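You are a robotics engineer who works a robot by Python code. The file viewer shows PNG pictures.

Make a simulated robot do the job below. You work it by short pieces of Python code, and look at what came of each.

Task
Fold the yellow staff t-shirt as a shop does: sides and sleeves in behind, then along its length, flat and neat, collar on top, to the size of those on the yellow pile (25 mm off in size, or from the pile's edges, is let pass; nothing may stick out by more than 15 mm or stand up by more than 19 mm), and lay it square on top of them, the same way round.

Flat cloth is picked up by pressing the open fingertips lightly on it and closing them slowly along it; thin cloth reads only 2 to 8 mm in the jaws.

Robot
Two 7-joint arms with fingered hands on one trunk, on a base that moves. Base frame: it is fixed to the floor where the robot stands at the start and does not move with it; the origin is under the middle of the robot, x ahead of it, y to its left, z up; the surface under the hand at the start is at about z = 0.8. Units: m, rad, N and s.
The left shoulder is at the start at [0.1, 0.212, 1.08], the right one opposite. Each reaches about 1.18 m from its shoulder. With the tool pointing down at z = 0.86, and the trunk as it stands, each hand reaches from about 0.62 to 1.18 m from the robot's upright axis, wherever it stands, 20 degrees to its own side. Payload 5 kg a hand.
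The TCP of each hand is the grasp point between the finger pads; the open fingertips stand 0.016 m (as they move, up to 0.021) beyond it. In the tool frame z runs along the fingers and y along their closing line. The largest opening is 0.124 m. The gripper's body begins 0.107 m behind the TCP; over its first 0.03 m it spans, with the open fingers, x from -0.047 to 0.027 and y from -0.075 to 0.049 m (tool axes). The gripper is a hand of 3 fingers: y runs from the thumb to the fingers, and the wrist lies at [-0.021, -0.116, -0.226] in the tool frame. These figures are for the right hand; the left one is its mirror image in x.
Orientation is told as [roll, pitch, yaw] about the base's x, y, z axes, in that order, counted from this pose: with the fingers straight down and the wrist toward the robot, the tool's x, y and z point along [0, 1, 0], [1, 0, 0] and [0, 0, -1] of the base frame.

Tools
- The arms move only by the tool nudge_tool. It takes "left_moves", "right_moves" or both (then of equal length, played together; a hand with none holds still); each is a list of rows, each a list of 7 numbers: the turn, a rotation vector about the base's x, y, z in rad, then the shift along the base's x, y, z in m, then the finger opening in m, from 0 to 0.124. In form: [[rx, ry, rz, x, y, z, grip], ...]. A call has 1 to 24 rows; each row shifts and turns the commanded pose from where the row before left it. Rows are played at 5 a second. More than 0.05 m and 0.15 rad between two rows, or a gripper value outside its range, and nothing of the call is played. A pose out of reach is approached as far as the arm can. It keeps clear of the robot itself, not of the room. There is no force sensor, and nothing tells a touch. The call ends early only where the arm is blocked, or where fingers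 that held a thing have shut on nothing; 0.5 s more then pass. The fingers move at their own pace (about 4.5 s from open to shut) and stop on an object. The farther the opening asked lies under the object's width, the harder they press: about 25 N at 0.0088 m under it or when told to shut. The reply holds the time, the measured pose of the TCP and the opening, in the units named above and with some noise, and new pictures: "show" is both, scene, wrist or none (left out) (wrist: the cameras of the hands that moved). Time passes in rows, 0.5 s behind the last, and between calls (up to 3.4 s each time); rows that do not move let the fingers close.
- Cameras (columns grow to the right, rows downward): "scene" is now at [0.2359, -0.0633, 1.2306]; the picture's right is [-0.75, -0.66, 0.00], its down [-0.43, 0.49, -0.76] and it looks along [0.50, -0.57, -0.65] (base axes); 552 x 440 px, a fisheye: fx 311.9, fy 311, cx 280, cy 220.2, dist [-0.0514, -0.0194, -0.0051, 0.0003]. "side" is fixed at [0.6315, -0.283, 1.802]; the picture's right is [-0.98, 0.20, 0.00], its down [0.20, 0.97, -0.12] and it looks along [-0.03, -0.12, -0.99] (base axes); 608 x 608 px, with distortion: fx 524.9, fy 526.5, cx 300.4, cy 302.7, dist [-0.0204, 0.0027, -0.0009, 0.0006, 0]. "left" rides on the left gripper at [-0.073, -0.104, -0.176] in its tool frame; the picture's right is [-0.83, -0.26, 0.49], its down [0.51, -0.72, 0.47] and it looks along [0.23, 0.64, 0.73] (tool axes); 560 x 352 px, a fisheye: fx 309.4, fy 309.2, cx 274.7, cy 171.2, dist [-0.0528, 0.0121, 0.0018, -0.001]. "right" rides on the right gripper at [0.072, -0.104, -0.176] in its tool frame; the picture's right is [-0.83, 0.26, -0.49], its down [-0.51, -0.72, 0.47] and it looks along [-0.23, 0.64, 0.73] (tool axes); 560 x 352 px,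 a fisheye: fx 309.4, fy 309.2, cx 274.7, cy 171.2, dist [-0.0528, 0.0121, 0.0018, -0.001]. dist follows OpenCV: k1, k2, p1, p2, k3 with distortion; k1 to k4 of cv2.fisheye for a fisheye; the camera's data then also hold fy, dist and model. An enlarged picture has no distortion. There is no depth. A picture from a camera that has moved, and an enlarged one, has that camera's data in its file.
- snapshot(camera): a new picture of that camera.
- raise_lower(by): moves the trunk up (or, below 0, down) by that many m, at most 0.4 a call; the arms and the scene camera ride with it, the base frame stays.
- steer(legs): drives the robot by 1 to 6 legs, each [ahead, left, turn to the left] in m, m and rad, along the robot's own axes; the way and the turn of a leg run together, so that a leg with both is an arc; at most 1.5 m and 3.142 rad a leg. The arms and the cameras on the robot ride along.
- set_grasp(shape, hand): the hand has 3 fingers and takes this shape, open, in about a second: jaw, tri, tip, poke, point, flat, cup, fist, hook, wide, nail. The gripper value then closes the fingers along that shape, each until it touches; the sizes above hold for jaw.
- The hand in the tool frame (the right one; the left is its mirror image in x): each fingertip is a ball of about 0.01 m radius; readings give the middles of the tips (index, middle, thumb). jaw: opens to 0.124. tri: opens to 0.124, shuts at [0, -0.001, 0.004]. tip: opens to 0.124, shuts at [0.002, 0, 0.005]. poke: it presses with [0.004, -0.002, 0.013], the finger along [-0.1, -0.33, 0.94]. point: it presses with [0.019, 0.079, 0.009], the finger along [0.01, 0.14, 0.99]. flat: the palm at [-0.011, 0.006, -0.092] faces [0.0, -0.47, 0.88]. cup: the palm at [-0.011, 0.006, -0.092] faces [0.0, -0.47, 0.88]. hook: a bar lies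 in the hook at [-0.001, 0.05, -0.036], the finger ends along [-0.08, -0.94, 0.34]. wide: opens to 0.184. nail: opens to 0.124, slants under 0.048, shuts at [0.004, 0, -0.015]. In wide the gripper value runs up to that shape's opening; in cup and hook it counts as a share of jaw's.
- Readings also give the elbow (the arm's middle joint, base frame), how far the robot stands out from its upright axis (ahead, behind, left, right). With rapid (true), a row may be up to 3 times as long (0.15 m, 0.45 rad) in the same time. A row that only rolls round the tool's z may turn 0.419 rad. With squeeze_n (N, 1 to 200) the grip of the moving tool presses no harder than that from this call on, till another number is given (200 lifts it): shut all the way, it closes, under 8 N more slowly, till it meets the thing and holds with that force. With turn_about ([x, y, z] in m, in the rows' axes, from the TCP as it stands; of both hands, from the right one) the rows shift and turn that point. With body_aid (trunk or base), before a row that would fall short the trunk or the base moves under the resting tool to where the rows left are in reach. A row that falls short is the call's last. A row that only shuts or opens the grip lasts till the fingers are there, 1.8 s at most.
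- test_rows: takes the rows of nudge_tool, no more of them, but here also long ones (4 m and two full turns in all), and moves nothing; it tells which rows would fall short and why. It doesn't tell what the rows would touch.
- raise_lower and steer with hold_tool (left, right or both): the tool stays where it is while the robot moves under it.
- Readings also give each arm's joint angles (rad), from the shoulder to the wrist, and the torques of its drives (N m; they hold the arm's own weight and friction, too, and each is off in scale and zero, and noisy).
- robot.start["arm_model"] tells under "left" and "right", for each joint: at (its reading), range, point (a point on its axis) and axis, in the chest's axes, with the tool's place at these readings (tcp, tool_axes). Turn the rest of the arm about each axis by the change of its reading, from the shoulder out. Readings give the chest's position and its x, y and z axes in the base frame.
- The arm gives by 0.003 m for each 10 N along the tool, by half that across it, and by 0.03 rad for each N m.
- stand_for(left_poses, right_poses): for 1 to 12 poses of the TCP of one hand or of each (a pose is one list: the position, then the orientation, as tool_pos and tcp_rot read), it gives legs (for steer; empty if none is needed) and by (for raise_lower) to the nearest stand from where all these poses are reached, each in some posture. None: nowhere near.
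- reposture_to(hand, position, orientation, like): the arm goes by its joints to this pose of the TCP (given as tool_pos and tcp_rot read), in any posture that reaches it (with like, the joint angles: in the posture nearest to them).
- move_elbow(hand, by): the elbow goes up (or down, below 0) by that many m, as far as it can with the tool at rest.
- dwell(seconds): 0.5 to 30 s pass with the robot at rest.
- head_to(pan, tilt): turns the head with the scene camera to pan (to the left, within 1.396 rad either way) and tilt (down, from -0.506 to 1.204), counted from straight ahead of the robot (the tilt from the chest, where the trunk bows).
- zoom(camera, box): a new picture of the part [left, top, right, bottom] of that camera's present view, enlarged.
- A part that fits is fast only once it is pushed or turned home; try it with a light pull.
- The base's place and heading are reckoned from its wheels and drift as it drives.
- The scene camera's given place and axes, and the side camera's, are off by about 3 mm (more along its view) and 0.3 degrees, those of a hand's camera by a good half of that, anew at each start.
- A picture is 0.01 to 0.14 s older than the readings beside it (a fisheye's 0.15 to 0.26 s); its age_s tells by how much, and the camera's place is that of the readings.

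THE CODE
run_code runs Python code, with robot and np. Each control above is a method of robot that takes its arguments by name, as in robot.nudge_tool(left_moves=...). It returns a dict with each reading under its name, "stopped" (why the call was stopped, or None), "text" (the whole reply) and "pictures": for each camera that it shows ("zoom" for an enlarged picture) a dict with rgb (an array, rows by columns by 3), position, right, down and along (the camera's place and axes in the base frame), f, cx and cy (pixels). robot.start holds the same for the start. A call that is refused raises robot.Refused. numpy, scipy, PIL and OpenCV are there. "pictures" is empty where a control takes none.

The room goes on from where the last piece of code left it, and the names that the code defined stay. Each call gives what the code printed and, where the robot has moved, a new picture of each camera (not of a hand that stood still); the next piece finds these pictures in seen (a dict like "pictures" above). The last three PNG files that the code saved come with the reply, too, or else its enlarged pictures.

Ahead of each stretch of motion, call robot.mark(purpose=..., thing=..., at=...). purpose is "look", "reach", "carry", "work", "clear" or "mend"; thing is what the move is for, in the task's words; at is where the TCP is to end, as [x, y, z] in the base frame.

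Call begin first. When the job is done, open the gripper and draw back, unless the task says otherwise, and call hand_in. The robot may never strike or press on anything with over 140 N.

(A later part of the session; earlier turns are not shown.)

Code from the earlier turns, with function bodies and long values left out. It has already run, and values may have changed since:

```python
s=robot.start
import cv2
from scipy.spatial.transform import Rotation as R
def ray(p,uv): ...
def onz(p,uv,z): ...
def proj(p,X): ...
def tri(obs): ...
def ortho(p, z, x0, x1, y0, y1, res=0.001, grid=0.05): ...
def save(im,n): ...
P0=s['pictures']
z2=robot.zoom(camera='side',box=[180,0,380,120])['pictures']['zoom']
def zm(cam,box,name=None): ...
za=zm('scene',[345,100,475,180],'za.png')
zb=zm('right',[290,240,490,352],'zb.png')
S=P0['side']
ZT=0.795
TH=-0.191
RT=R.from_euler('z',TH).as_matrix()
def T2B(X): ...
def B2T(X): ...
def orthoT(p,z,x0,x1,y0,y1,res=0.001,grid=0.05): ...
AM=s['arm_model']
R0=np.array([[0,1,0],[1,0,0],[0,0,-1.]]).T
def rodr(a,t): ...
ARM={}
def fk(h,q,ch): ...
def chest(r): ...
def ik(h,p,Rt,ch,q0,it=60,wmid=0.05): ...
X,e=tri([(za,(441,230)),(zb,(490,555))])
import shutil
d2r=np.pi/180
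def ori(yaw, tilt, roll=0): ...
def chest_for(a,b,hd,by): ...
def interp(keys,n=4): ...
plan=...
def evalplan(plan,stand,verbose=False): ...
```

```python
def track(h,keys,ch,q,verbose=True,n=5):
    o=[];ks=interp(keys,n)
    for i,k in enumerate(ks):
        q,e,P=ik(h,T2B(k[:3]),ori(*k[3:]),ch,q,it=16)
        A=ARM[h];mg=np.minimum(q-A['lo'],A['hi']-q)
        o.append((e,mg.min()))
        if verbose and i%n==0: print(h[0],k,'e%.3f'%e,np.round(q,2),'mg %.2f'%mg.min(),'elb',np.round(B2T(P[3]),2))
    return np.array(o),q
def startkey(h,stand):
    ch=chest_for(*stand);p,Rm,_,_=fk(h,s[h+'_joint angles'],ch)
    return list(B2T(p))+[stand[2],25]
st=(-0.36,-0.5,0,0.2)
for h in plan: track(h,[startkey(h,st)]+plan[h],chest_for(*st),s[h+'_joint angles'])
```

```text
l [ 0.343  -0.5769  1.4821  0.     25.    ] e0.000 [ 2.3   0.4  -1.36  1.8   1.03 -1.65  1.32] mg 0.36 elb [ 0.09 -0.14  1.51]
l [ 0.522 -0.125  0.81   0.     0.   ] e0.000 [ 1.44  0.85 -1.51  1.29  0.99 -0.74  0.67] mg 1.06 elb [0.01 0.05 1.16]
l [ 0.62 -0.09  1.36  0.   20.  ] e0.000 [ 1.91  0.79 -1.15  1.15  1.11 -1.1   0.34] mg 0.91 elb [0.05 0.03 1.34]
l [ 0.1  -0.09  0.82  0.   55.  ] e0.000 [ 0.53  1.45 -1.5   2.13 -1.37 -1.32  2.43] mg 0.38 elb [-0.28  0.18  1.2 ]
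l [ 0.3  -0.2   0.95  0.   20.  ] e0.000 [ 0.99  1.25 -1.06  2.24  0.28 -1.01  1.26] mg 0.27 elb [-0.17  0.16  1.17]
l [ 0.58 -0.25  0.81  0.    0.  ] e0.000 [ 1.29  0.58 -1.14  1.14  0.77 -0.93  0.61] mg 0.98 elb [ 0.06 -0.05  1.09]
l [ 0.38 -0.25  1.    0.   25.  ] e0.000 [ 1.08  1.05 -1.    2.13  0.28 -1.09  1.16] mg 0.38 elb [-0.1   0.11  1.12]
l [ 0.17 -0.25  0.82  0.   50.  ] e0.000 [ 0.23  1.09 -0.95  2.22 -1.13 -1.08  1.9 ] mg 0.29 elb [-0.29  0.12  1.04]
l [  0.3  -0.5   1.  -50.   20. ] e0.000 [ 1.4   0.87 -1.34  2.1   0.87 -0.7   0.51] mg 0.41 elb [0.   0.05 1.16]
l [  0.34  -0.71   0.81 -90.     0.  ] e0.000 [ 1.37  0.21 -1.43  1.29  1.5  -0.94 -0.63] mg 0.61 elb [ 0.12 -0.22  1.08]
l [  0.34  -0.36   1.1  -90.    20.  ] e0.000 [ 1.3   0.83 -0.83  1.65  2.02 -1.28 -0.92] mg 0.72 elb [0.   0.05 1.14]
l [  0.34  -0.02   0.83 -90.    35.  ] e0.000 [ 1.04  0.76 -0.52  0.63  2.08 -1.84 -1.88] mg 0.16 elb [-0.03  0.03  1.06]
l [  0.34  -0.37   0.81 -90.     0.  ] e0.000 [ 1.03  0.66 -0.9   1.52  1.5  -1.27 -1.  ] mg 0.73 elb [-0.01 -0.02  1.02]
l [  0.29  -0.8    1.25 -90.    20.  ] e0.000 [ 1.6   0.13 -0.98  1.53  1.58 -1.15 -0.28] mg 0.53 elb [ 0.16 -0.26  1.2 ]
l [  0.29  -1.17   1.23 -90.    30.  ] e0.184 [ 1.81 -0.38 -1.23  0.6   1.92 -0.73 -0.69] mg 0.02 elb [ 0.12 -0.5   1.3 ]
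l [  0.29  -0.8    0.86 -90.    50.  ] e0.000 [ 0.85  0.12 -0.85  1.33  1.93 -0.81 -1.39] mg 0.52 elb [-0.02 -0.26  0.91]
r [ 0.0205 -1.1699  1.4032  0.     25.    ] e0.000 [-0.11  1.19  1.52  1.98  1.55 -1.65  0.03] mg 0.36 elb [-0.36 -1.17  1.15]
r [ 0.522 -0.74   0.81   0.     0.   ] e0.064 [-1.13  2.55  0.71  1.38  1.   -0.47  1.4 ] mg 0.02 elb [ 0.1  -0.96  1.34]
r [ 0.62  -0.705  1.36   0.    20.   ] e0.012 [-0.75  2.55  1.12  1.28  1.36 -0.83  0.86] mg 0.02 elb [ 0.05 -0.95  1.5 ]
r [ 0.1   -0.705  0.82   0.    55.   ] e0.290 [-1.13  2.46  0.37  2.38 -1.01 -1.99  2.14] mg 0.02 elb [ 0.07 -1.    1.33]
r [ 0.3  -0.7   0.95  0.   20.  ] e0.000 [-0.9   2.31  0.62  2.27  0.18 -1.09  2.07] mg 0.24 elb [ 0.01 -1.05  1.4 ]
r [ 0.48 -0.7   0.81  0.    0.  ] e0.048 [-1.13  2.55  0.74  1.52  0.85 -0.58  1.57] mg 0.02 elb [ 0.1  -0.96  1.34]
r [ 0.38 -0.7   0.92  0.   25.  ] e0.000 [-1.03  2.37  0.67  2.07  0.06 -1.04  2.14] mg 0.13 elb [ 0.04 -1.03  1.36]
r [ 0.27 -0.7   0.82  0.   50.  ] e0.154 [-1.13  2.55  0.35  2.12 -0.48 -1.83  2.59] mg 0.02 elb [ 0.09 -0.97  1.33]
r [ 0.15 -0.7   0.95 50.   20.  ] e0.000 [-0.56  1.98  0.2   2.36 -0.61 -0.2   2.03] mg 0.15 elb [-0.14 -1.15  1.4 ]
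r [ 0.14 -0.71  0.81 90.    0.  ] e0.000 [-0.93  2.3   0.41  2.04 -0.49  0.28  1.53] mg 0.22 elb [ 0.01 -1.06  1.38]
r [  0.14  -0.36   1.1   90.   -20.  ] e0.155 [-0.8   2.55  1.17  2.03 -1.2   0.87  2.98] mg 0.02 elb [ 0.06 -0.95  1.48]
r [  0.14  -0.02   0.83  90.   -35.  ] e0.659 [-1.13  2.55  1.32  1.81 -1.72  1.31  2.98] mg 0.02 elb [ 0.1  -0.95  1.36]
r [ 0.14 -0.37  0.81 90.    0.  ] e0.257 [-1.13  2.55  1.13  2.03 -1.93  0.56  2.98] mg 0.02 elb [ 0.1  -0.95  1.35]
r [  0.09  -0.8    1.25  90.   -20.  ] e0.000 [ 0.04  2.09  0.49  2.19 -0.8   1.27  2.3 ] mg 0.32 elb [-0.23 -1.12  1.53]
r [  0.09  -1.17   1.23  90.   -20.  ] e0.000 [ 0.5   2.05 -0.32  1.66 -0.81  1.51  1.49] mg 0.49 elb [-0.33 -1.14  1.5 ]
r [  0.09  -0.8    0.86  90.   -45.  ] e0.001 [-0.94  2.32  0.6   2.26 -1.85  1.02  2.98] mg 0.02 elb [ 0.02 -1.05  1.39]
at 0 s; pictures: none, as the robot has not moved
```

```python
qn=np.array([1.35,0.8,-1.3,1.3,0.95,-0.8,0.62])
st=(-0.36,-0.42,0,0.2)
track('right',plan['right'],chest_for(*st),qn)
```

```text
r [ 0.522 -0.74   0.81   0.     0.   ] e0.000 [ 1.32  0.79 -1.3   1.33  0.85 -0.86  0.7 ] mg 1.14 elb [ 0.01 -0.95  1.12]
r [ 0.62  -0.705  1.36   0.    20.   ] e0.000 [ 1.87  0.67 -1.09  1.26  0.94 -1.2   0.53] mg 0.81 elb [ 0.09 -0.9   1.33]
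r [ 0.1   -0.705  0.82   0.    55.   ] e0.000 [ 0.38  1.24 -1.32  2.23 -1.33 -1.33  2.12] mg 0.28 elb [-0.27 -1.07  1.1 ]
r [ 0.3  -0.7   0.95  0.   20.  ] e0.000 [ 0.91  1.19 -0.96  2.25  0.28 -1.07  1.21] mg 0.26 elb [-0.17 -1.06  1.14]
r [ 0.48 -0.7   0.81  0.    0.  ] e0.000 [ 1.14  0.78 -1.07  1.5   0.69 -1.01  0.74] mg 1.00 elb [-0.02 -0.95  1.07]
r [ 0.38 -0.7   0.92  0.   25.  ] e0.000 [ 0.88  1.05 -0.92  2.05  0.15 -0.96  1.17] mg 0.46 elb [-0.14 -1.03  1.09]
r [ 0.27 -0.7   0.82  0.   50.  ] e0.000 [ 0.22  0.97 -0.68  2.06 -1.01 -0.81  1.81] mg 0.45 elb [-0.29 -1.01  1.  ]
r [ 0.15 -0.7   0.95 50.   20.  ] e0.000 [ 0.54  1.59 -0.73  2.28  1.72 -0.25 -0.49] mg 0.23 elb [-0.28 -1.11  1.28]
r [ 0.14 -0.71  0.81 90.    0.  ] e0.000 [ 0.65  1.18 -0.75  1.98  1.69 -1.08 -1.1 ] mg 0.54 elb [-0.2  -1.07  1.11]
r [  0.14  -0.36   1.1   90.   -20.  ] e0.000 [ 1.71  0.48 -1.3   2.07  1.58 -1.51  0.01] mg 0.44 elb [ 0.13 -0.82  1.25]
r [  0.14  -0.02   0.83  90.   -35.  ] e0.003 [ 1.5  -0.38 -1.68  1.09  1.3  -1.41 -0.06] mg 0.02 elb [ 0.1  -0.42  1.15]
r [ 0.14 -0.37  0.81 90.    0.  ] e0.000 [ 1.22  0.68 -1.45  2.02  1.24 -0.92 -0.32] mg 0.50 elb [ 0.02 -0.9   1.07]
r [  0.09  -0.8    1.25  90.   -20.  ] e0.000 [ 1.86  1.38 -1.09  2.13  2.08 -1.78 -0.7 ] mg 0.23 elb [-0.19 -1.1   1.31]
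r [  0.09  -1.17   1.23  90.   -20.  ] e0.009 [ 1.68  1.59 -1.01  1.46  1.85 -1.99 -1.57] mg 0.02 elb [-0.28 -1.11  1.3 ]
r [  0.09  -0.8    0.86  90.   -45.  ] e0.000 [ 1.2   1.24 -1.34  2.24  1.12 -1.53 -0.55] mg 0.27 elb [-0.15 -1.07  1.18]
at 0 s; pictures: none, as the robot has not moved
```

```python
print('pile top far edge',B2T(onz(z2,[(85,20),(83,100),(82,170)],0.838)))
print('pile top near edge',B2T(onz(z2,[(496,20),(497,100),(500,140)],0.835)))
print('pile front top/mid/bottom',B2T(onz(z2,[(290,201)],0.835)),B2T(onz(z2,[(290,213)],0.82)),B2T(onz(z2,[(290,237)],0.803)))
def ymask(im):
    f=im.astype(float);return ((f[...,0]-f[...,2])/(f[...,0]+f[...,2]+1)>0.55)&(f[...,1]>0.52*f[...,0])&(f[...,0]>60)
im=orthoT(S,ZT+0.003,-0.08,0.82,-1.1,0.05,0.001,grid=0);m=ymask(im)
for b in(-0.4,-0.55,-0.7,-0.75):
    c=int(round((0.05-b)/0.001));rr=np.nonzero(m[:800,c])[0];print(b,0.82-rr.min()*0.001,0.82-rr.max()*0.001)
for a_ in(0.15,0.244,0.383,0.522,0.6):
    r=int(round((0.82-a_)/0.001));cc=np.nonzero(m[r,60:830])[0]+60;print(a_,0.05-cc.min()*0.001,0.05-cc.max()*0.001)
za2=zm('side',[40,330,240,470],'a.png')
```

```text
pile top far edge [[ 0.3183 -0.9165  0.838 ]
 [ 0.319  -0.8593  0.838 ]
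 [ 0.3192 -0.8099  0.838 ]]
pile top near edge [[ 0.0462 -0.9154  0.835 ]
 [ 0.0468 -0.8581  0.835 ]
 [ 0.0455 -0.8297  0.835 ]]
pile front top/mid/bottom [[ 0.1837 -0.7885  0.835 ]] [[ 0.1844 -0.7895  0.82  ]] [[ 0.1852 -0.7828  0.803 ]]
-0.4 0.6319999999999999 0.1359999999999999
-0.55 0.6319999999999999 0.1359999999999999
-0.7 0.633 0.1369999999999999
-0.75 0.633 0.1359999999999999
0.15 -0.133 -0.767
0.244 -0.09300000000000001 -0.765
0.383 -0.082 -0.763
0.522 -0.09200000000000001 -0.762
0.6 -0.12100000000000001 -0.762
at 0 s; pictures: a.png
```

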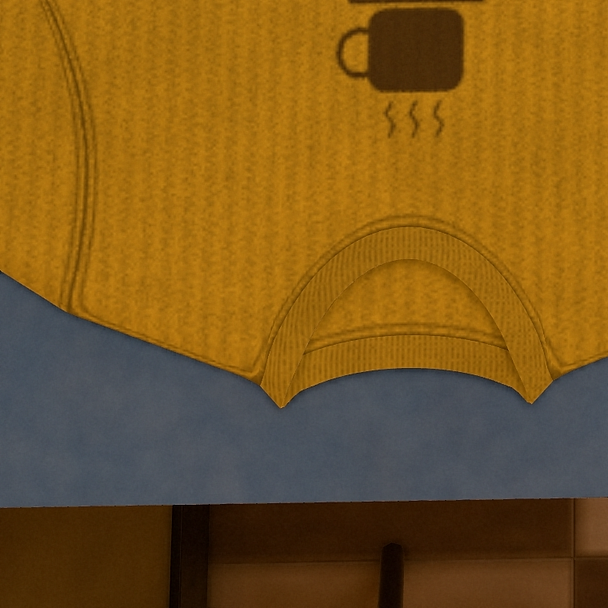

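```python
LAST=[s]
def show(r):
    LAST[0]=r
    print('stopped:',r['stopped'],'t',r['clock'],'base',r['robot x, y, heading'],'T',B2T(list(r['robot x, y, heading'][:2])+[0])[:2])
    for h in('left','right'):
        print(h,'T',B2T(r[h+'_tool_pos']),'rot',r[h+'_tcp_rot'],'w',r[h+'_width'],'q',r[h+'_joint angles'])
def leg_to(a,b,hd,r):
    x,y,h=r['robot x, y, heading'];d=T2B([a,b,0])[:2]-[x,y];dh=TH+hd*d2r-h
    c=np.sinc(dh/2/np.pi);an=h+dh/2
    return [float((d[0]*np.cos(an)+d[1]*np.sin(an))/c),float((-d[0]*np.sin(an)+d[1]*np.cos(an))/c),float(dh)]
robot.mark(purpose='reach',thing='yellow staff t-shirt, far fold line at shoulder and hem',at=[float(v) for v in T2B([0.521,-0.125,0.815])])
r=robot.raise_lower(by=0.2,hold_tool='both');show(r);print(r['chest position'],r['chest axes'])
if not r['stopped']:
    lg=leg_to(-0.39,-0.42,0,r);print(lg)
    r=robot.steer(legs=[lg],hold_tool='left');show(r);print(r['text'])
```

```text
stopped: None t 3.7 base [0.0024, 0.0024, 0.001] T [-0.5305 -0.0146]
left T [0.2451 0.0541 1.0124] rot [-0.004, 0.0, -0.003] w 0.1236 q [1.854, 0.394, -1.485, 1.717, 0.829, -1.454, 1.333]
right T [ 0.0355 -0.5892  1.062 ] rot [-0.002, -0.009, 0.0] w 0.1236 q [-0.209, 1.007, 1.08, 2.026, 1.321, -1.422, -0.052]
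[0.0445, -0.0003, 1.2845] [[0.9149, 0.0001, -0.4037], [-0.0001, 1.0, 0.0001], [0.4037, 0.0, 0.9149]]
[0.10112759446447579, -0.4176680494511956, -0.192]
stopped: None t 12.8 base [0.0619, -0.4273, -0.207] T [-0.3905 -0.4252]
left T [0.2519 0.044  1.0136] rot [-0.003, -0.004, -0.016] w 0.1236 q [1.73, 1.504, -1.391, 2.079, 1.025, -1.063, 0.906]
right T [ 0.05   -1.1005  1.0619] rot [0.0, -0.009, -0.203] w 0.1236 q [-0.211, 1.007, 1.08, 2.026, 1.323, -1.424, -0.052]
clock: 12.8
left_tool_pos: [0.7817, -0.0886, 1.0136]
left_tcp_rot: [-0.003, -0.004, -0.016]
left_width: 0.1236
left_shape: jaw
left_fingertips: [[-0.0088, 0.0704, 0.0043], [0.016, 0.0719, 0.0054], [0.0001, -0.0713, 0.002]]
left_joint angles: [1.73, 1.504, -1.391, 2.079, 1.025, -1.063, 0.906]
left_joint torques: [18.81, 8.8, 19.02, -1.66, -0.59, 0.83, -0.05]
left_elbow: [0.3261, 0.2202, 1.266]
right_tool_pos: [0.3662, -1.174, 1.0619]
right_tcp_rot: [0.0, -0.009, -0.203]
right_width: 0.1236
right_shape: jaw
right_fingertips: [[0.0089, 0.0711, 0.0031], [-0.016, 0.0717, 0.0054], [0.0008, -0.0721, 0.002]]
right_joint angles: [-0.211, 1.007, 1.08, 2.026, 1.323, -1.424, -0.052]
right_joint torques: [1.42, 31.98, 17.14, 5.77, 0.55, 1.49, -0.09]
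right_elbow: [-0.123, -1.0362, 1.0811]
trunk travel left (down, up): [-0.468, 0.095]
robot x, y, heading: [0.0619, -0.4273, -0.207]
stands out: [0.73, 0.26, 0.77, 0.76]
chest position: [0.1047, -0.4371, 1.2849]
chest axes: [[0.8965, -0.1838, -0.4032], [0.2012, 0.9796, 0.0008], [0.3948, -0.0818, 0.9151]]
head pan, tilt: [-0.846, 0.71]
at 13 s; pictures: scene, right, left, side
```

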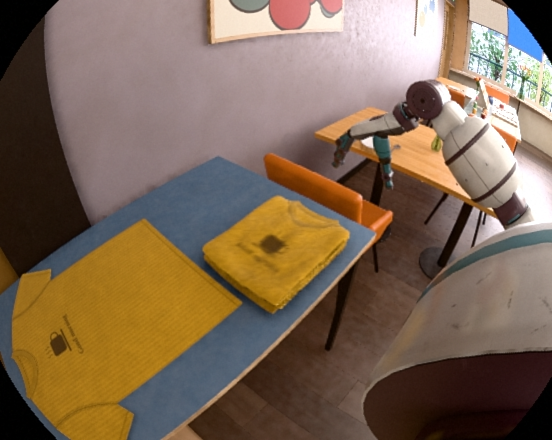

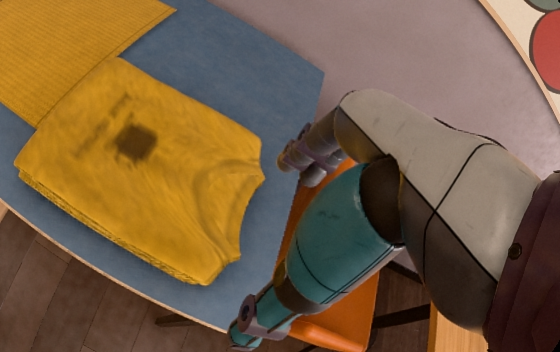

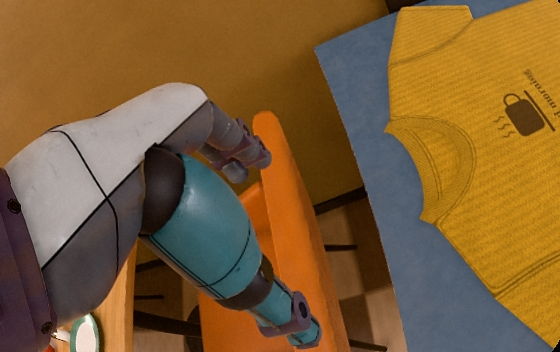

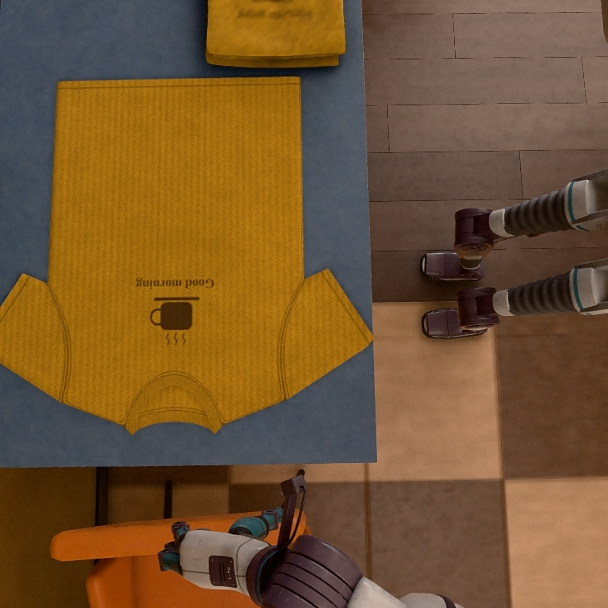

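```python
P1=dict(seen)
zp=zm('right',[0,40,280,300],'zp.png')
zq=zm('scene',[180,160,390,330],'zq.png')
zl=zm('left',[300,0,560,352])
save(np.hstack([orthoT(zp,0.838,-0.05,0.4,-1.25,-0.7,0.001),orthoT(zq,0.838,-0.05,0.4,-1.25,-0.7,0.001)]),'o2.png')
```

```text
at 13 s; pictures: zp.png, zq.png, o2.png
```

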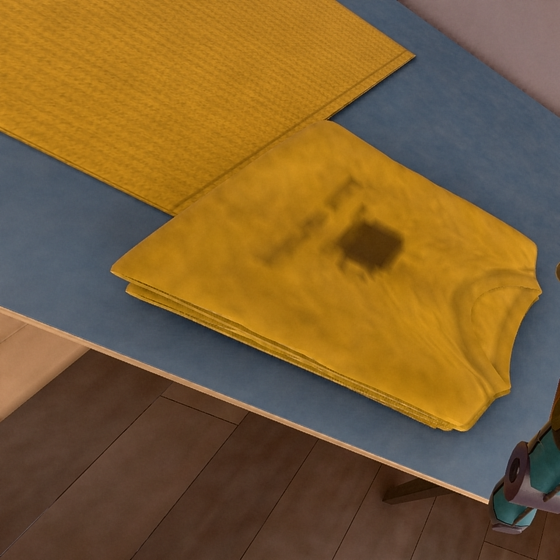

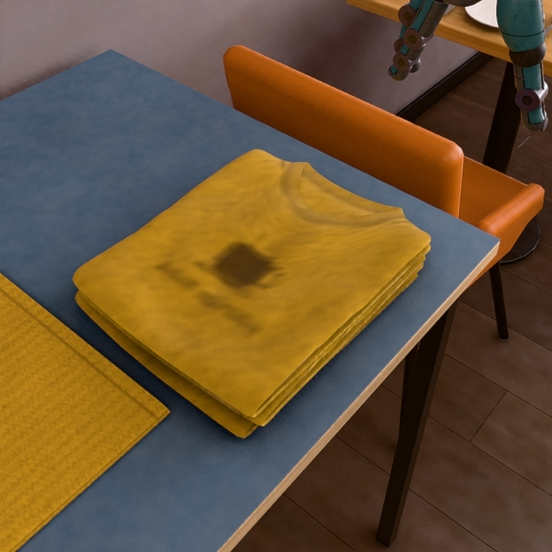

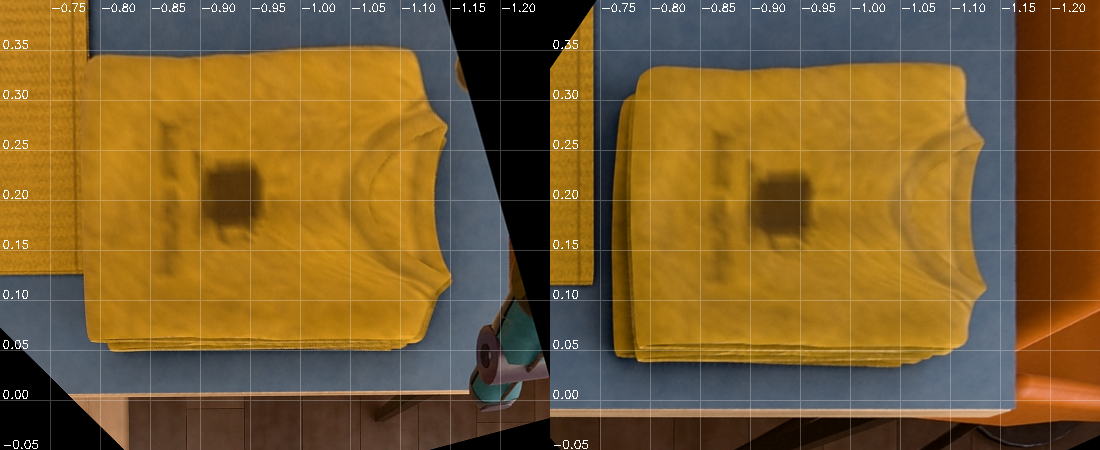

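```python
print(P1['scene']['along'],B2T(P1['scene']['position']))
r=robot.head_to(pan=0.0,tilt=0.75);LAST[0]=r
sc=r['pictures']['scene'];print(sc['along'],B2T(sc['position']))
save(orthoT(sc,ZT+0.003,-0.08,0.82,-1.25,0.05,0.001),'o.png')
```

```text
[ 0.3783 -0.6567 -0.6524] [-0.2153 -0.4917  1.4428]
[ 0.7161 -0.1465 -0.6825] [-0.1883 -0.4274  1.4395]
at 14 s; pictures: scene, side, o.png
```

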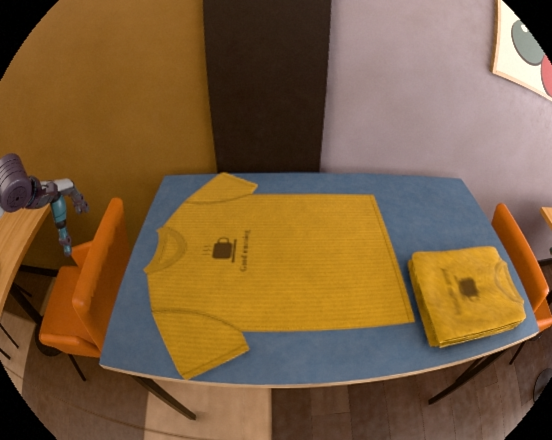

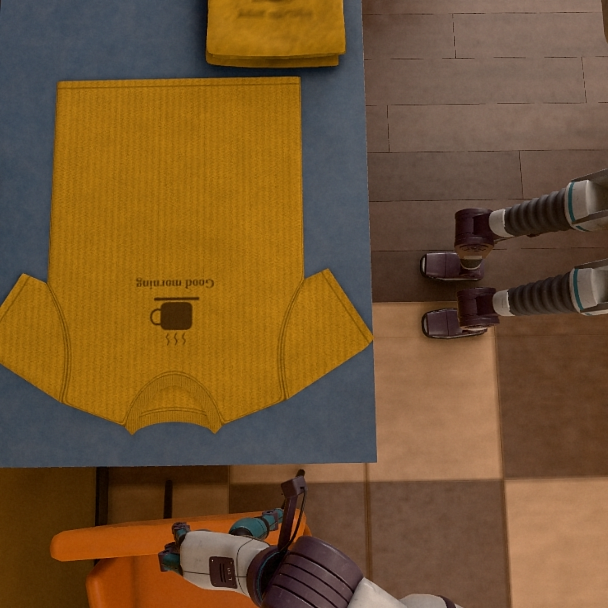

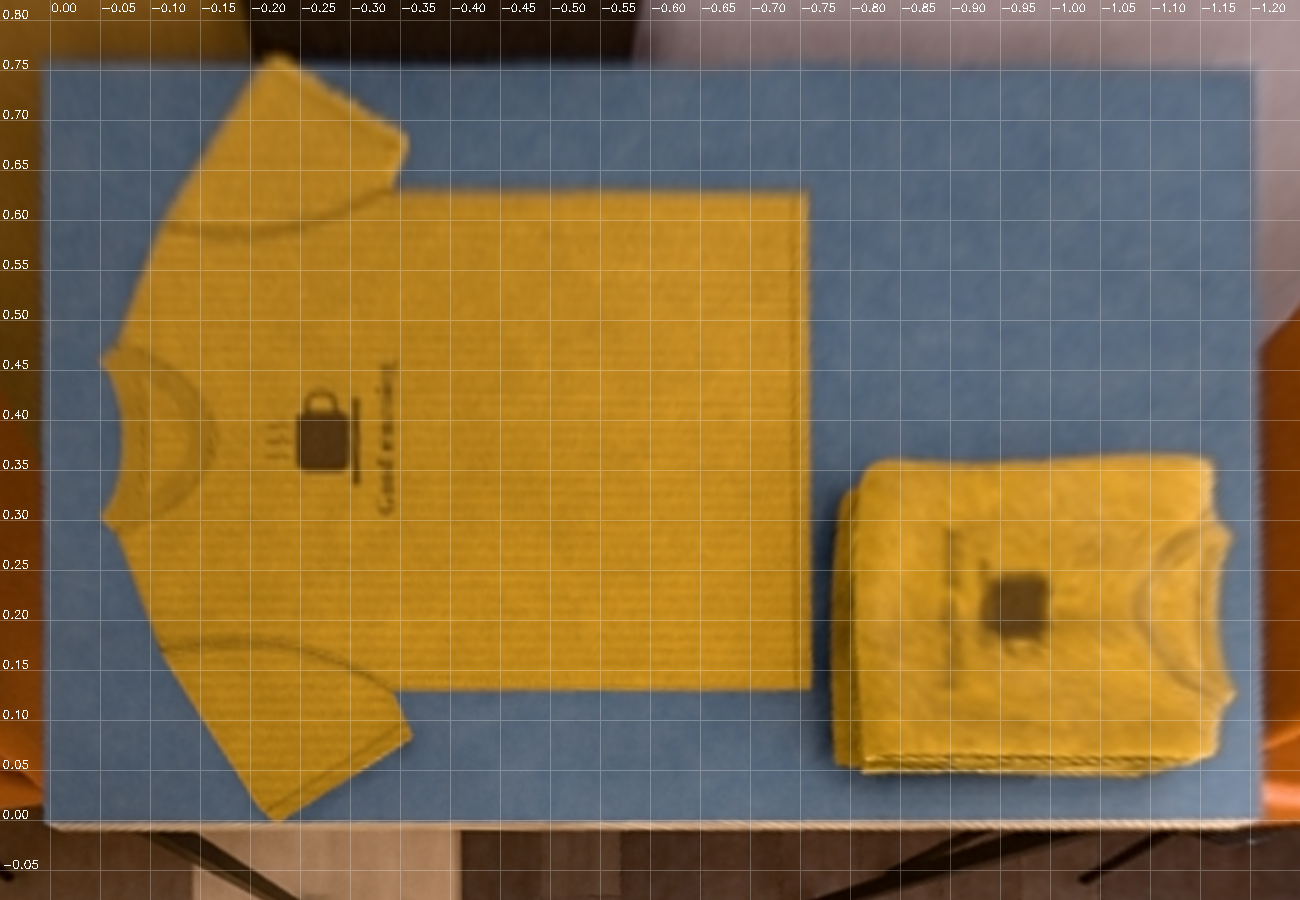

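```python
def rpy(Rm): return [float(v) for v in R.from_matrix(Rm@R0.T).as_euler('xyz')]
def Rof(rot): return R.from_euler('xyz',rot).as_matrix()@R0
def fl(v): return [float(x) for x in v]
r=LAST[0];ch=chest(r)
pt=T2B([0.36,-0.80,1.0]);q,e,P=ik('right',pt,ori(0,0),ch,qn,it=40);print(q,e)
robot.mark(purpose='reach',thing='yellow staff t-shirt, far fold line at the hem',at=fl(T2B([0.521,-0.735,0.815])))
r=robot.reposture_to(hand='right',position=fl(pt),orientation=rpy(ori(0,0)),like=fl(q));show(r)
```

```text
[ 1.5632  1.153  -1.1538  1.8666  1.0006 -1.1433  0.738 ] 3.6255552440991334e-16
stopped: None t 20.8 base [0.0619, -0.4272, -0.207] T [-0.3905 -0.4251]
left T [0.2511 0.0448 1.0132] rot [-0.005, -0.004, -0.016] w 0.1236 q [1.726, 1.503, -1.395, 2.077, 1.023, -1.061, 0.908]
right T [ 0.3592 -0.7995  0.9994] rot [0.004, 0.002, -0.187] w 0.1236 q [1.571, 1.155, -1.171, 1.864, 1.007, -1.133, 0.737]
at 21 s; pictures: scene, right, side
```

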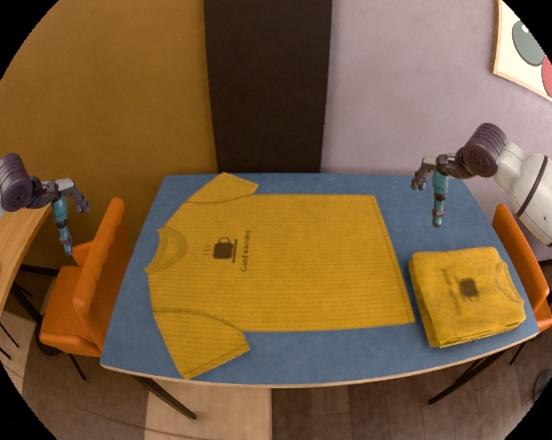

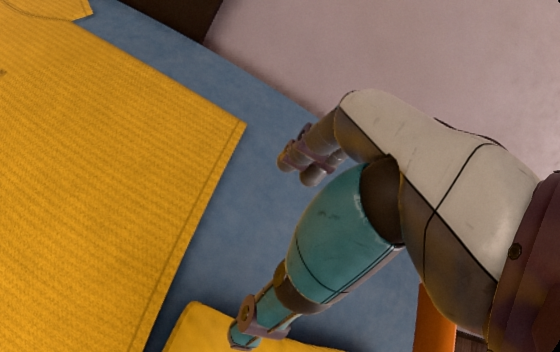

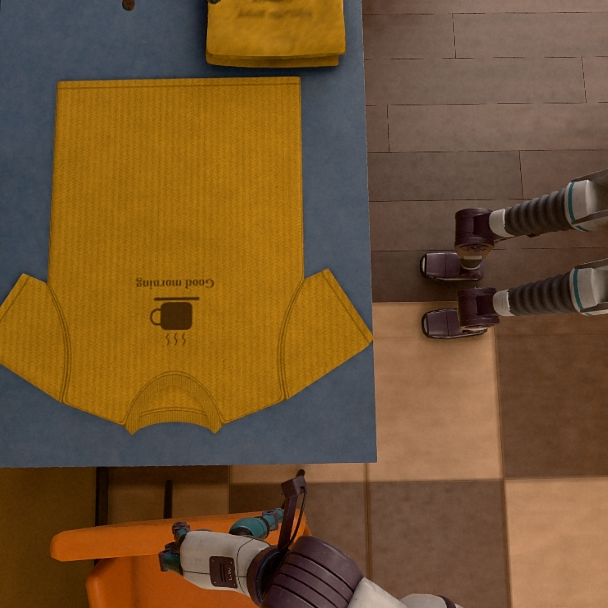

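```python
from scipy.interpolate import PchipInterpolator
CMD={}
def sync(h,r=None):
    r=r or LAST[0]
    Rm=Rof(r[h+'_tcp_rot']);M=RT.T@Rm@R0.T
    yaw,roll,pit=R.from_matrix(M).as_euler('ZXY')/d2r
    CMD[h]=np.r_[B2T(r[h+'_tool_pos']),yaw,-pit,roll,r[h+'_width']]
def K(a,b,z,yaw,tilt,g,roll=0): return np.array([a,b,z,yaw,tilt,roll,g],float)
def path(h,keys,n,ease=True,ts=None):
    ks=np.array([CMD[h]]+list(keys))
    if ts is None:
        d=np.linalg.norm(np.diff(ks[:,:3],axis=0),axis=1)+0.002*np.abs(np.diff(ks[:,3:6],axis=0)).max(1)+1e-4
        ts=np.r_[0,np.cumsum(d)]/d.sum()
    t=np.arange(1,n+1)/n
    if ease:
        w=np.minimum(1,np.minimum(np.arange(n)+0.7,n-np.arange(n)-0.3)/2.5);t=np.cumsum(w)/w.sum()
    return PchipInterpolator(ts,ks,axis=0)(np.clip(t,0,1))
def torows(h,ps,start=None):
    prev=CMD[h] if start is None else start;rows=[]
    for p in ps:
        dp=T2B(p[:3])-T2B(prev[:3]);dr=R.from_matrix(ori(*p[3:6])@ori(*prev[3:6]).T).as_rotvec()
        rows.append(fl(np.r_[dr,dp,np.clip(p[6],0,0.124)]));prev=p
    return rows
def go(L=None,Rr=None,test=False,quiet=False,**kw):
    P={h:np.array(p) for h,p in(('left',L),('right',Rr)) if p is not None}
    rows={h:torows(h,P[h]) for h in P}
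    for h in rows:
        a=np.array(rows[h]);mx=np.linalg.norm(a[:,3:6],axis=1).max(),np.linalg.norm(a[:,:3],axis=1).max()
        if test: print(h,len(a),'max step',np.round(mx,3))
        else: assert kw.get('rapid') or (mx[0]<=0.05 and mx[1]<=0.15),(h,mx)
    n=len(next(iter(rows.values())))
    if test:
        if n>24:
            idx=np.unique(np.round(np.linspace(0,n-1,24)).astype(int));rows={h:torows(h,P[h][idx]) for h in P}
        t=robot.test_rows(**{h+'_moves':rows[h] for h in rows});print(t['text']);return t
    for i in range(0,n,24):
        r=robot.nudge_tool(**{h+'_moves':rows[h][i:i+24] for h in rows},**kw);LAST[0]=r
        for h in P: CMD[h]=P[h][min(i+24,n)-1].copy()
        if r['stopped']: print('STOPPED',r['stopped']);print(r['text']);break
    if not quiet:
        for h in P: print(h[0],'t',r['clock'],'T',B2T(r[h+'_tool_pos']),'err',np.round((B2T(r[h+'_tool_pos'])-CMD[h][:3])*1000,1),'rerr',np.round(R.from_matrix(RT.T@Rof(r[h+'_tcp_rot'])@ori(*CMD[h][3:6]).T@RT).as_rotvec(),3),'w',r[h+'_width'],'tq',r[h+'_joint torques'])
    return r
def tips(h,r=None):
    r=r or LAST[0];return B2T(np.array(r[h+'_tool_pos'])+np.array(r[h+'_fingertips'])@Rof(r[h+'_tcp_rot']).T)
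sync('left');sync('right');print(CMD)
CMD['right'][:6]=[0.36,-0.80,1.0,0,0,0]
W1=0.06
L=path('left',[K(0.48,-0.10,0.89,0,0,W1),K(0.519,-0.116,0.84,0,0,W1)],14);Rr=path('right',[K(0.50,-0.735,0.89,0,0,W1),K(0.519,-0.728,0.84,0,0,W1)],14)
L[:,6]=W1;Rr[:,6]=W1
go(L,Rr,test=True)
robot.mark(purpose='reach',thing='yellow staff t-shirt, far fold line at shoulder and hem',at=fl(T2B([0.519,-0.116,0.815])))
r=go(L,Rr)
for h in('left','right'): print(r[h+'_fingertips'],tips(h),r[h+'_joint angles'])
```

```text
{'left': array([ 0.2511,  0.0448,  1.0132, 10.0256,  0.2292, -0.2865,  0.1236]), 'right': array([ 0.3592, -0.7995,  0.9994,  0.2287, -0.1146,  0.2292,  0.1236])}
left 14 max step [0.032 0.029]
right 14 max step [0.023 0.   ]
every row is in reach
left fingertips at the last pose, as now bent (base frame): [[1.082, -0.319, 0.836], [1.088, -0.294, 0.835], [0.943, -0.283, 0.838]]
right fingertips at the last pose, as now bent (base frame): [[0.969, -0.902, 0.836], [0.965, -0.927, 0.835], [0.826, -0.884, 0.838]]
l t 24.2 T [ 0.5196 -0.1159  0.8407] err [0.6 0.1 0.7] rerr [-0.002  0.    -0.003] w 0.0605 tq [41.39, 8.12, 18.51, 1.24, -0.26, 0.98, -0.09]
r t 24.2 T [ 0.5179 -0.7281  0.8398] err [-1.1 -0.1 -0.2] rerr [ 0.002  0.003 -0.003] w 0.0601 tq [38.77, 10.02, 19.15, 6.63, -0.33, 1.46, -0.05]
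[[-0.0079, 0.0402, 0.0052], [0.0145, 0.0404, 0.0052], [0.0002, -0.0409, 0.0027]] [[ 0.5598 -0.1239  0.8355]
 [ 0.5601 -0.1015  0.8355]
 [ 0.4787 -0.1155  0.838 ]] [1.639, 0.799, -1.463, 1.326, 0.946, -0.85, 0.74]
[[0.0081, 0.0389, 0.0052], [-0.0143, 0.0398, 0.005], [0.0006, -0.0398, 0.0029]] [[ 0.5569 -0.7201  0.8345]
 [ 0.5577 -0.7425  0.8347]
 [ 0.4781 -0.7274  0.837 ]] [1.515, 0.74, -1.246, 1.316, 0.862, -0.942, 0.665]
at 24 s; pictures: scene, right, left, side
```

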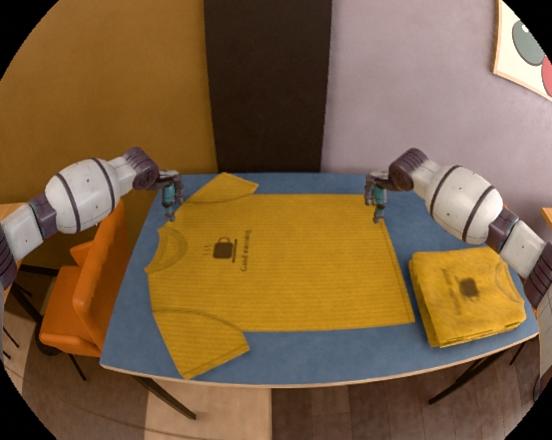

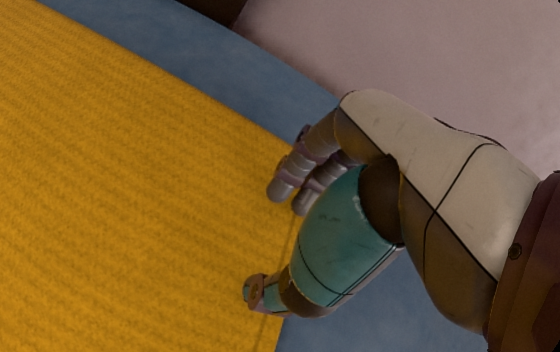

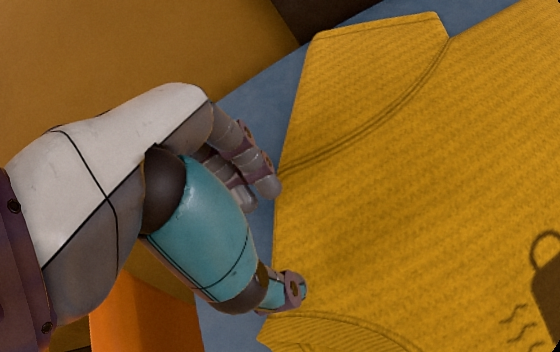

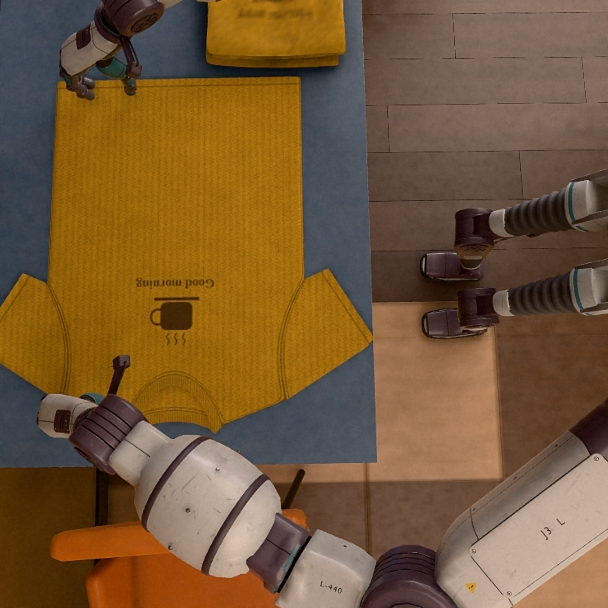

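```python
def overlay(h,p,z,cen,half=0.15,res=0.0005,marks=None):
    im=orthoT(p,z,cen[0]-half,cen[0]+half,cen[1]-half,cen[1]+half,res,0.025*2)
    for t in (tips(h) if marks is None else marks):
        cv2.circle(im,(int((cen[1]+half-t[1])/res),int((cen[0]+half-t[0])/res)),int(0.01/res),(255,0,0),1)
    return im
P2=dict(seen)
save(np.hstack([overlay('left',P2['left'],0.798,(0.52,-0.15)),overlay('right',P2['right'],0.798,(0.52,-0.70))]),'o.png')
zr=zm('side',[45,50,155,120]);uv=proj(zr,T2B(tips('right')));im=zr['rgb'].copy()
for u in uv: cv2.circle(im,(int(u[0]),int(u[1])),4,(255,0,0),-1)
save(im,'a.png')
```

```text
at 24 s; pictures: o.png, a.png
```

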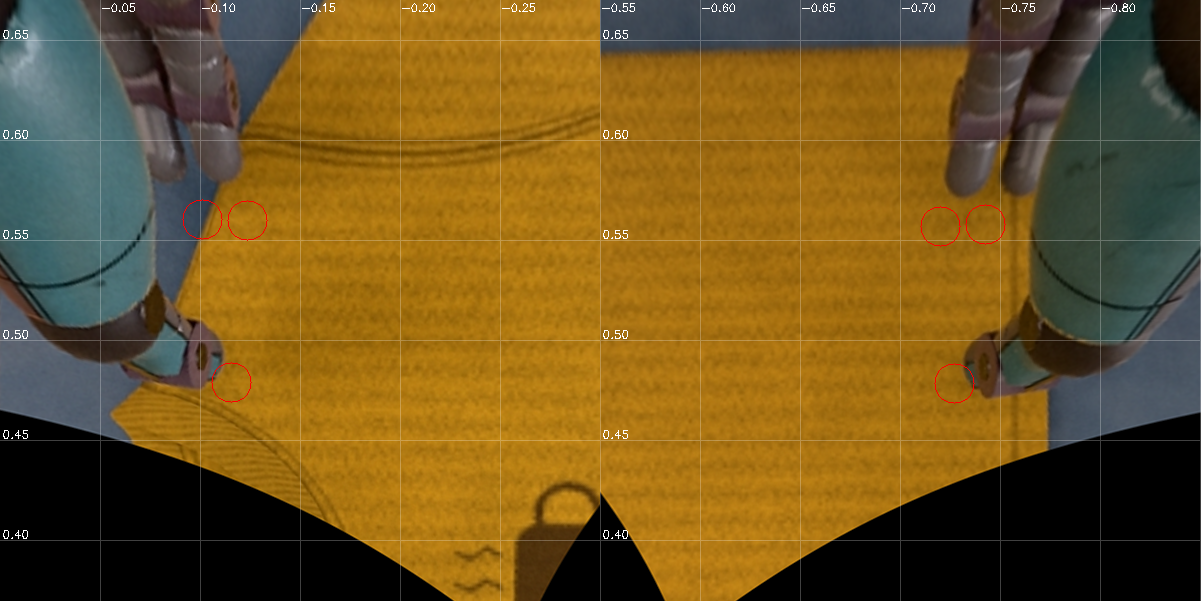

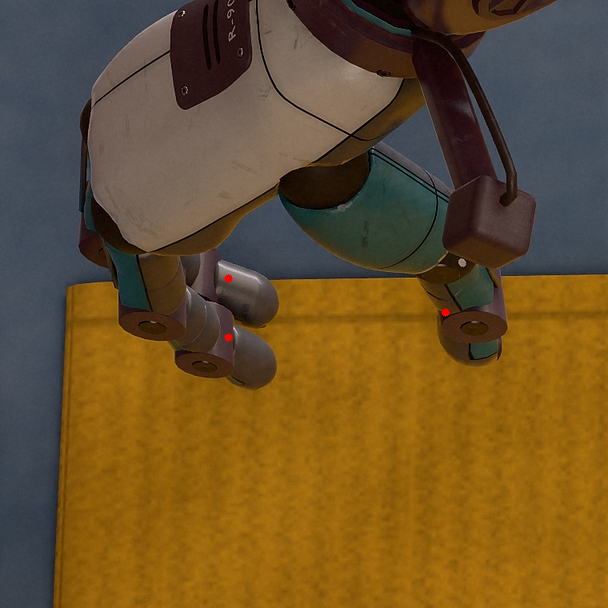

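```python
def up(p,f=2): return cv2.resize(p['rgb'],None,fx=f,fy=f,interpolation=cv2.INTER_CUBIC)
def crop(p,box,f=4):
    x0,y0,x1,y1=box;im=cv2.resize(p['rgb'][y0:y1,x0:x1],None,fx=f,fy=f,interpolation=cv2.INTER_CUBIC).copy()
    return im
def corner(p,uv,w=6):
    # subpixel corner on the yellow-vs-rest map
    f=p['rgb'].astype(np.float32);g=np.clip((f[...,0]-f[...,2])/(f.mean()+1)*100+100,0,255).astype(np.float32)
    c=np.array([[uv]],np.float32);cv2.cornerSubPix(g,c,(w,w),(-1,-1),(3,40,0.01));return c[0,0]
obs={'farslvB':[(P1['left'],(470,6)),(P2['left'],(436,12))],'farslvA':[(P1['left'],(404,7)),(P2['left'],(318,31))],'armpit':[(P1['left'],(472,20)),(P2['left'],(449,39))],'collar':[(P1['left'],(384,131)),(P2['left'],(258,339))],
 'hemfar':[(P1['right'],(177,10)),(P2['right'],None)]}
for k,o in obs.items():
    if o[1][1] is None: continue
    oo=[(p,corner(p,uv,4)) for p,uv in o];X,e=tri(oo);print(k,[np.round(x[1],1) for x in oo],B2T(X),e)
sc=P2['scene']
zs=zm('scene',[130,160,430,400],'a.png')
```

```text
farslvB [array([466.9,   5.1], dtype=float32), array([435. ,  11.6], dtype=float32)] [ 0.6403 -0.3445  0.8386] [array([ 0. , -0.1]), array([-0. ,  0.2])]
farslvA [array([400.8,   7.2], dtype=float32), array([316.7,  32.7], dtype=float32)] [ 0.7929 -0.2447  0.7899] [array([-0. , -0.1]), array([0.1, 0.2])]
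armpit [array([472.9,  18.9], dtype=float32), array([449. ,  37.5], dtype=float32)] [ 0.6275 -0.3471  0.8103] [array([ 0.1, -0.1]), array([-0.1,  0.2])]
collar [array([383.6, 131.1], dtype=float32), array([255.6, 338.8], dtype=float32)] [ 0.4606 -0.0606  0.8065] [array([-0.4, -0.2]), array([0.8, 0.4])]
at 24 s; pictures: a.png
```

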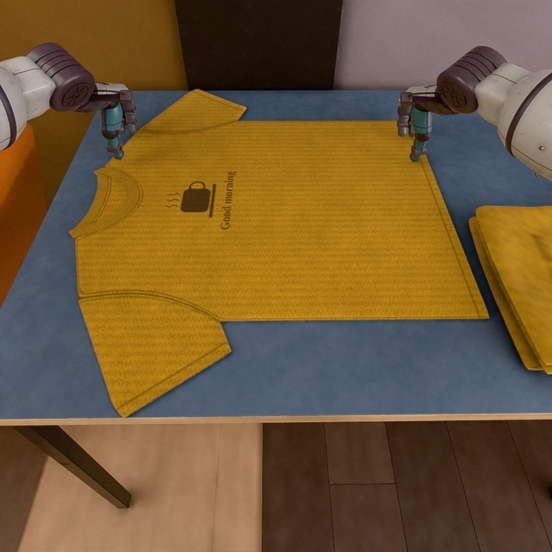

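```python
def wrench(h,r,r0):
    _,_,P,W=fk(h,r[h+'_joint angles'],chest(r));p=np.array(r[h+'_tool_pos'])
    J=np.cross(W,p-P)
    dt=np.array(r[h+'_joint torques'])-np.array(r0[h+'_joint torques'])
    w=np.array([1,1,1,1,3,3,3.]);F=np.linalg.lstsq(J*w[:,None],-dt*w,rcond=None)[0]
    return F@RT
r=go(path('left',[K(0.521,-0.127,0.826,0,1.7,W1)],4),path('right',[K(0.525,-0.737,0.826,0,1.7,W1)],4));rA=r
for z in(0.823,0.820):
    r=go([K(0.521,-0.127,z,0,1.7,W1)],[K(0.525,-0.737,z,0,1.7,W1)])
    print(z,[np.round(wrench(h,r,rA),1) for h in('left','right')],r['left_fingertips'],r['right_fingertips'])
```

```text
l t 25.5 T [ 0.5214 -0.1266  0.8262] err [0.4 0.4 0.2] rerr [-0.004 -0.    -0.003] w 0.0605 tq [41.37, 7.43, 18.25, 1.53, -0.39, 1.12, -0.06]
r t 25.5 T [ 0.525  -0.7364  0.8262] err [0.  0.6 0.2] rerr [ 0.002 -0.001 -0.001] w 0.0601 tq [38.4, 9.61, 18.86, 6.28, -0.18, 1.48, -0.12]
l t 26.2 T [ 0.5218 -0.1268  0.8234] err [0.8 0.2 0.4] rerr [-0.004  0.002 -0.003] w 0.0605 tq [41.59, 7.53, 18.35, 1.67, -0.39, 1.04, -0.03]
r t 26.2 T [ 0.5249 -0.7366  0.8226] err [-0.1  0.4 -0.4] rerr [ 0.     0.001 -0.001] w 0.0601 tq [39.36, 10.83, 19.11, 6.82, -0.13, 1.34, -0.1]
0.823 [array([ 0.6, -0.1, -0.6]), array([ 2.3,  0.6, -2.3])] [[-0.0079, 0.0402, 0.0052], [0.0145, 0.0404, 0.0052], [0.0002, -0.0409, 0.0027]] [[0.0081, 0.0389, 0.0052], [-0.0143, 0.0398, 0.005], [0.0006, -0.0398, 0.0029]]
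l t 26.9 T [ 0.5214 -0.1265  0.8201] err [0.4 0.5 0.1] rerr [-0.004  0.002 -0.003] w 0.0605 tq [41.88, 7.96, 18.21, 1.59, -0.41, 1.02, -0.03]
r t 26.9 T [ 0.5251 -0.7364  0.8209] err [0.1 0.6 0.9] rerr [ 0.     0.001 -0.001] w 0.0601 tq [37.64, 9.41, 17.68, 6.07, -0.07, 1.18, -0.14]
0.82 [array([ 0.8, -0.4, -0.9]), array([ 0.8, -0. ,  0.9])] [[-0.0079, 0.0402, 0.0052], [0.0145, 0.0404, 0.0052], [0.0002, -0.0409, 0.0027]] [[0.0081, 0.0389, 0.0052], [-0.0143, 0.0398, 0.005], [0.0006, -0.0398, 0.0029]]
at 27 s; pictures: scene, right, left, side
```

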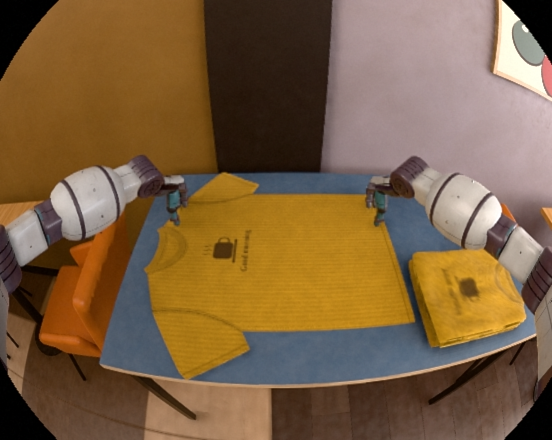

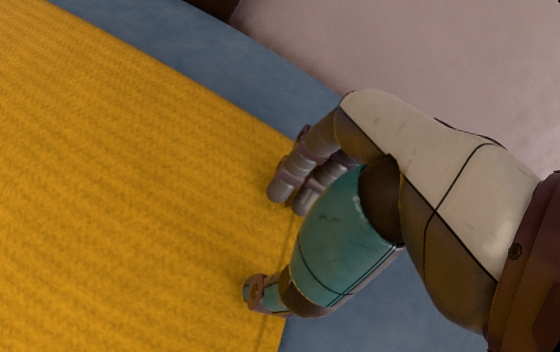

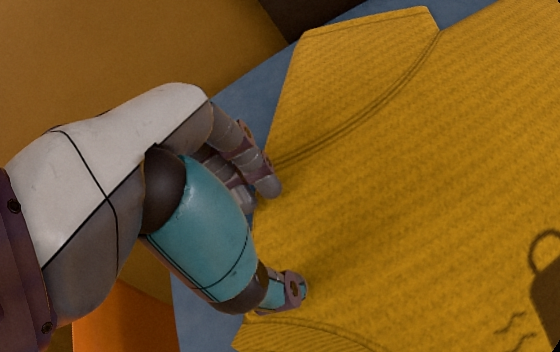

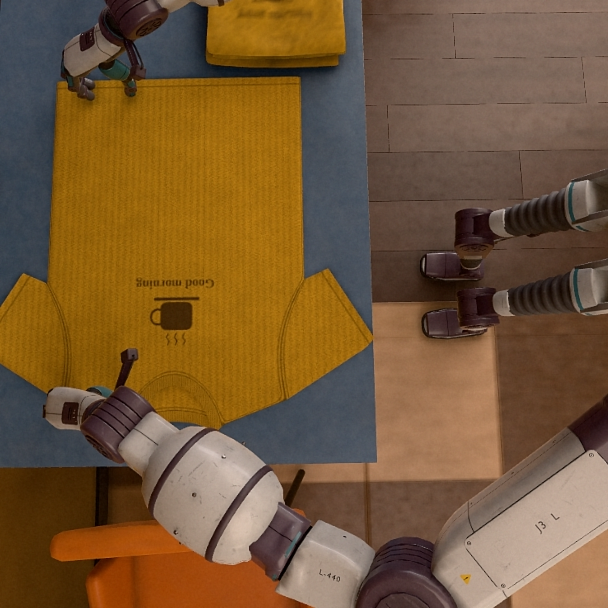

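```python
r=go([K(0.521,-0.127,0.817,0,1.7,W1)],[K(0.525,-0.737,0.8175,0,1.7,W1)])
print([np.round(wrench(h,r,rA),1) for h in('left','right')],r['left_fingertips'],r['right_fingertips'])
```

```text
l t 27.5 T [ 0.5209 -0.1266  0.818 ] err [-0.1  0.4  1. ] rerr [-0.004  0.002 -0.003] w 0.0605 tq [40.05, 7.24, 16.87, 1.14, -0.21, 0.74, -0.12]
r t 27.5 T [ 0.5251 -0.7364  0.8205] err [0.1 0.6 3. ] rerr [ 0.     0.001 -0.001] w 0.0601 tq [35.38, 9.29, 16.13, 5.81, 0.12, 0.94, -0.19]
[array([ 0.8, -0.1,  1.5]), array([ 1.1, -0.2,  3.4])] [[-0.0079, 0.0402, 0.0052], [0.0145, 0.0404, 0.0052], [0.0002, -0.0409, 0.0027]] [[0.0076, 0.0402, 0.0047], [-0.0143, 0.0398, 0.005], [0.0006, -0.0398, 0.0029]]
at 27 s; pictures: scene, side
```

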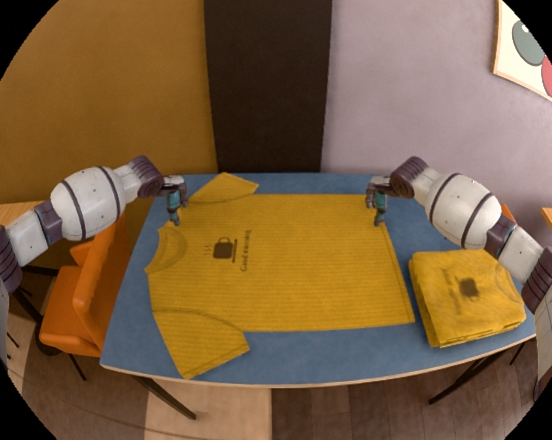

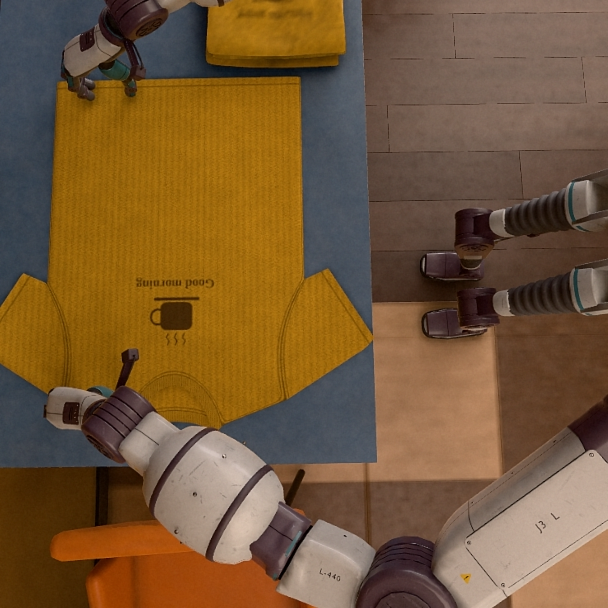

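```python
robot.mark(purpose='work',thing='yellow staff t-shirt: pinch the far fold line',at=fl(T2B([0.521,-0.127,0.815])))
gs=[0.06,0.056,0.052,0.048,0.044,0.040,0.036,0.032]
r=go([K(0.521,-0.127,0.8145,0,1.7,g) for g in gs],[K(0.525,-0.737,0.817,0,1.7,g) for g in gs])
print([np.round(wrench(h,r,rA),1) for h in('left','right')],r['left_fingertips'],r['right_fingertips'])
a=zm('left',[190,130,390,330]);b=zm('right',[170,130,370,330]);save(np.hstack([a['rgb'],b['rgb']]),'a.png')
```

```text
l t 29.9 T [ 0.5206 -0.1273  0.8168] err [-0.4 -0.3  2.3] rerr [-0.005  0.002 -0.003] w 0.0293 tq [39.51, 7.83, 16.26, 0.35, -0.29, 0.69, -0.13]
r t 29.9 T [ 0.5242 -0.7364  0.8206] err [-0.8  0.6  3.6] rerr [ 0.002  0.001 -0.001] w 0.0312 tq [34.61, 10.42, 16.11, 4.55, -0.43, 0.87, -0.21]
[array([-0.1, -0.7,  2.8]), array([-1.3,  1.3,  5.4])] [[-0.0084, 0.0218, 0.0051], [0.0159, 0.0255, 0.0045], [-0.0014, -0.0191, 0.003]] [[0.008, 0.0232, 0.0055], [-0.0147, 0.0258, 0.0049], [0.0013, -0.0244, 0.0026]]
at 30 s; pictures: scene, right, left, side, a.png
```

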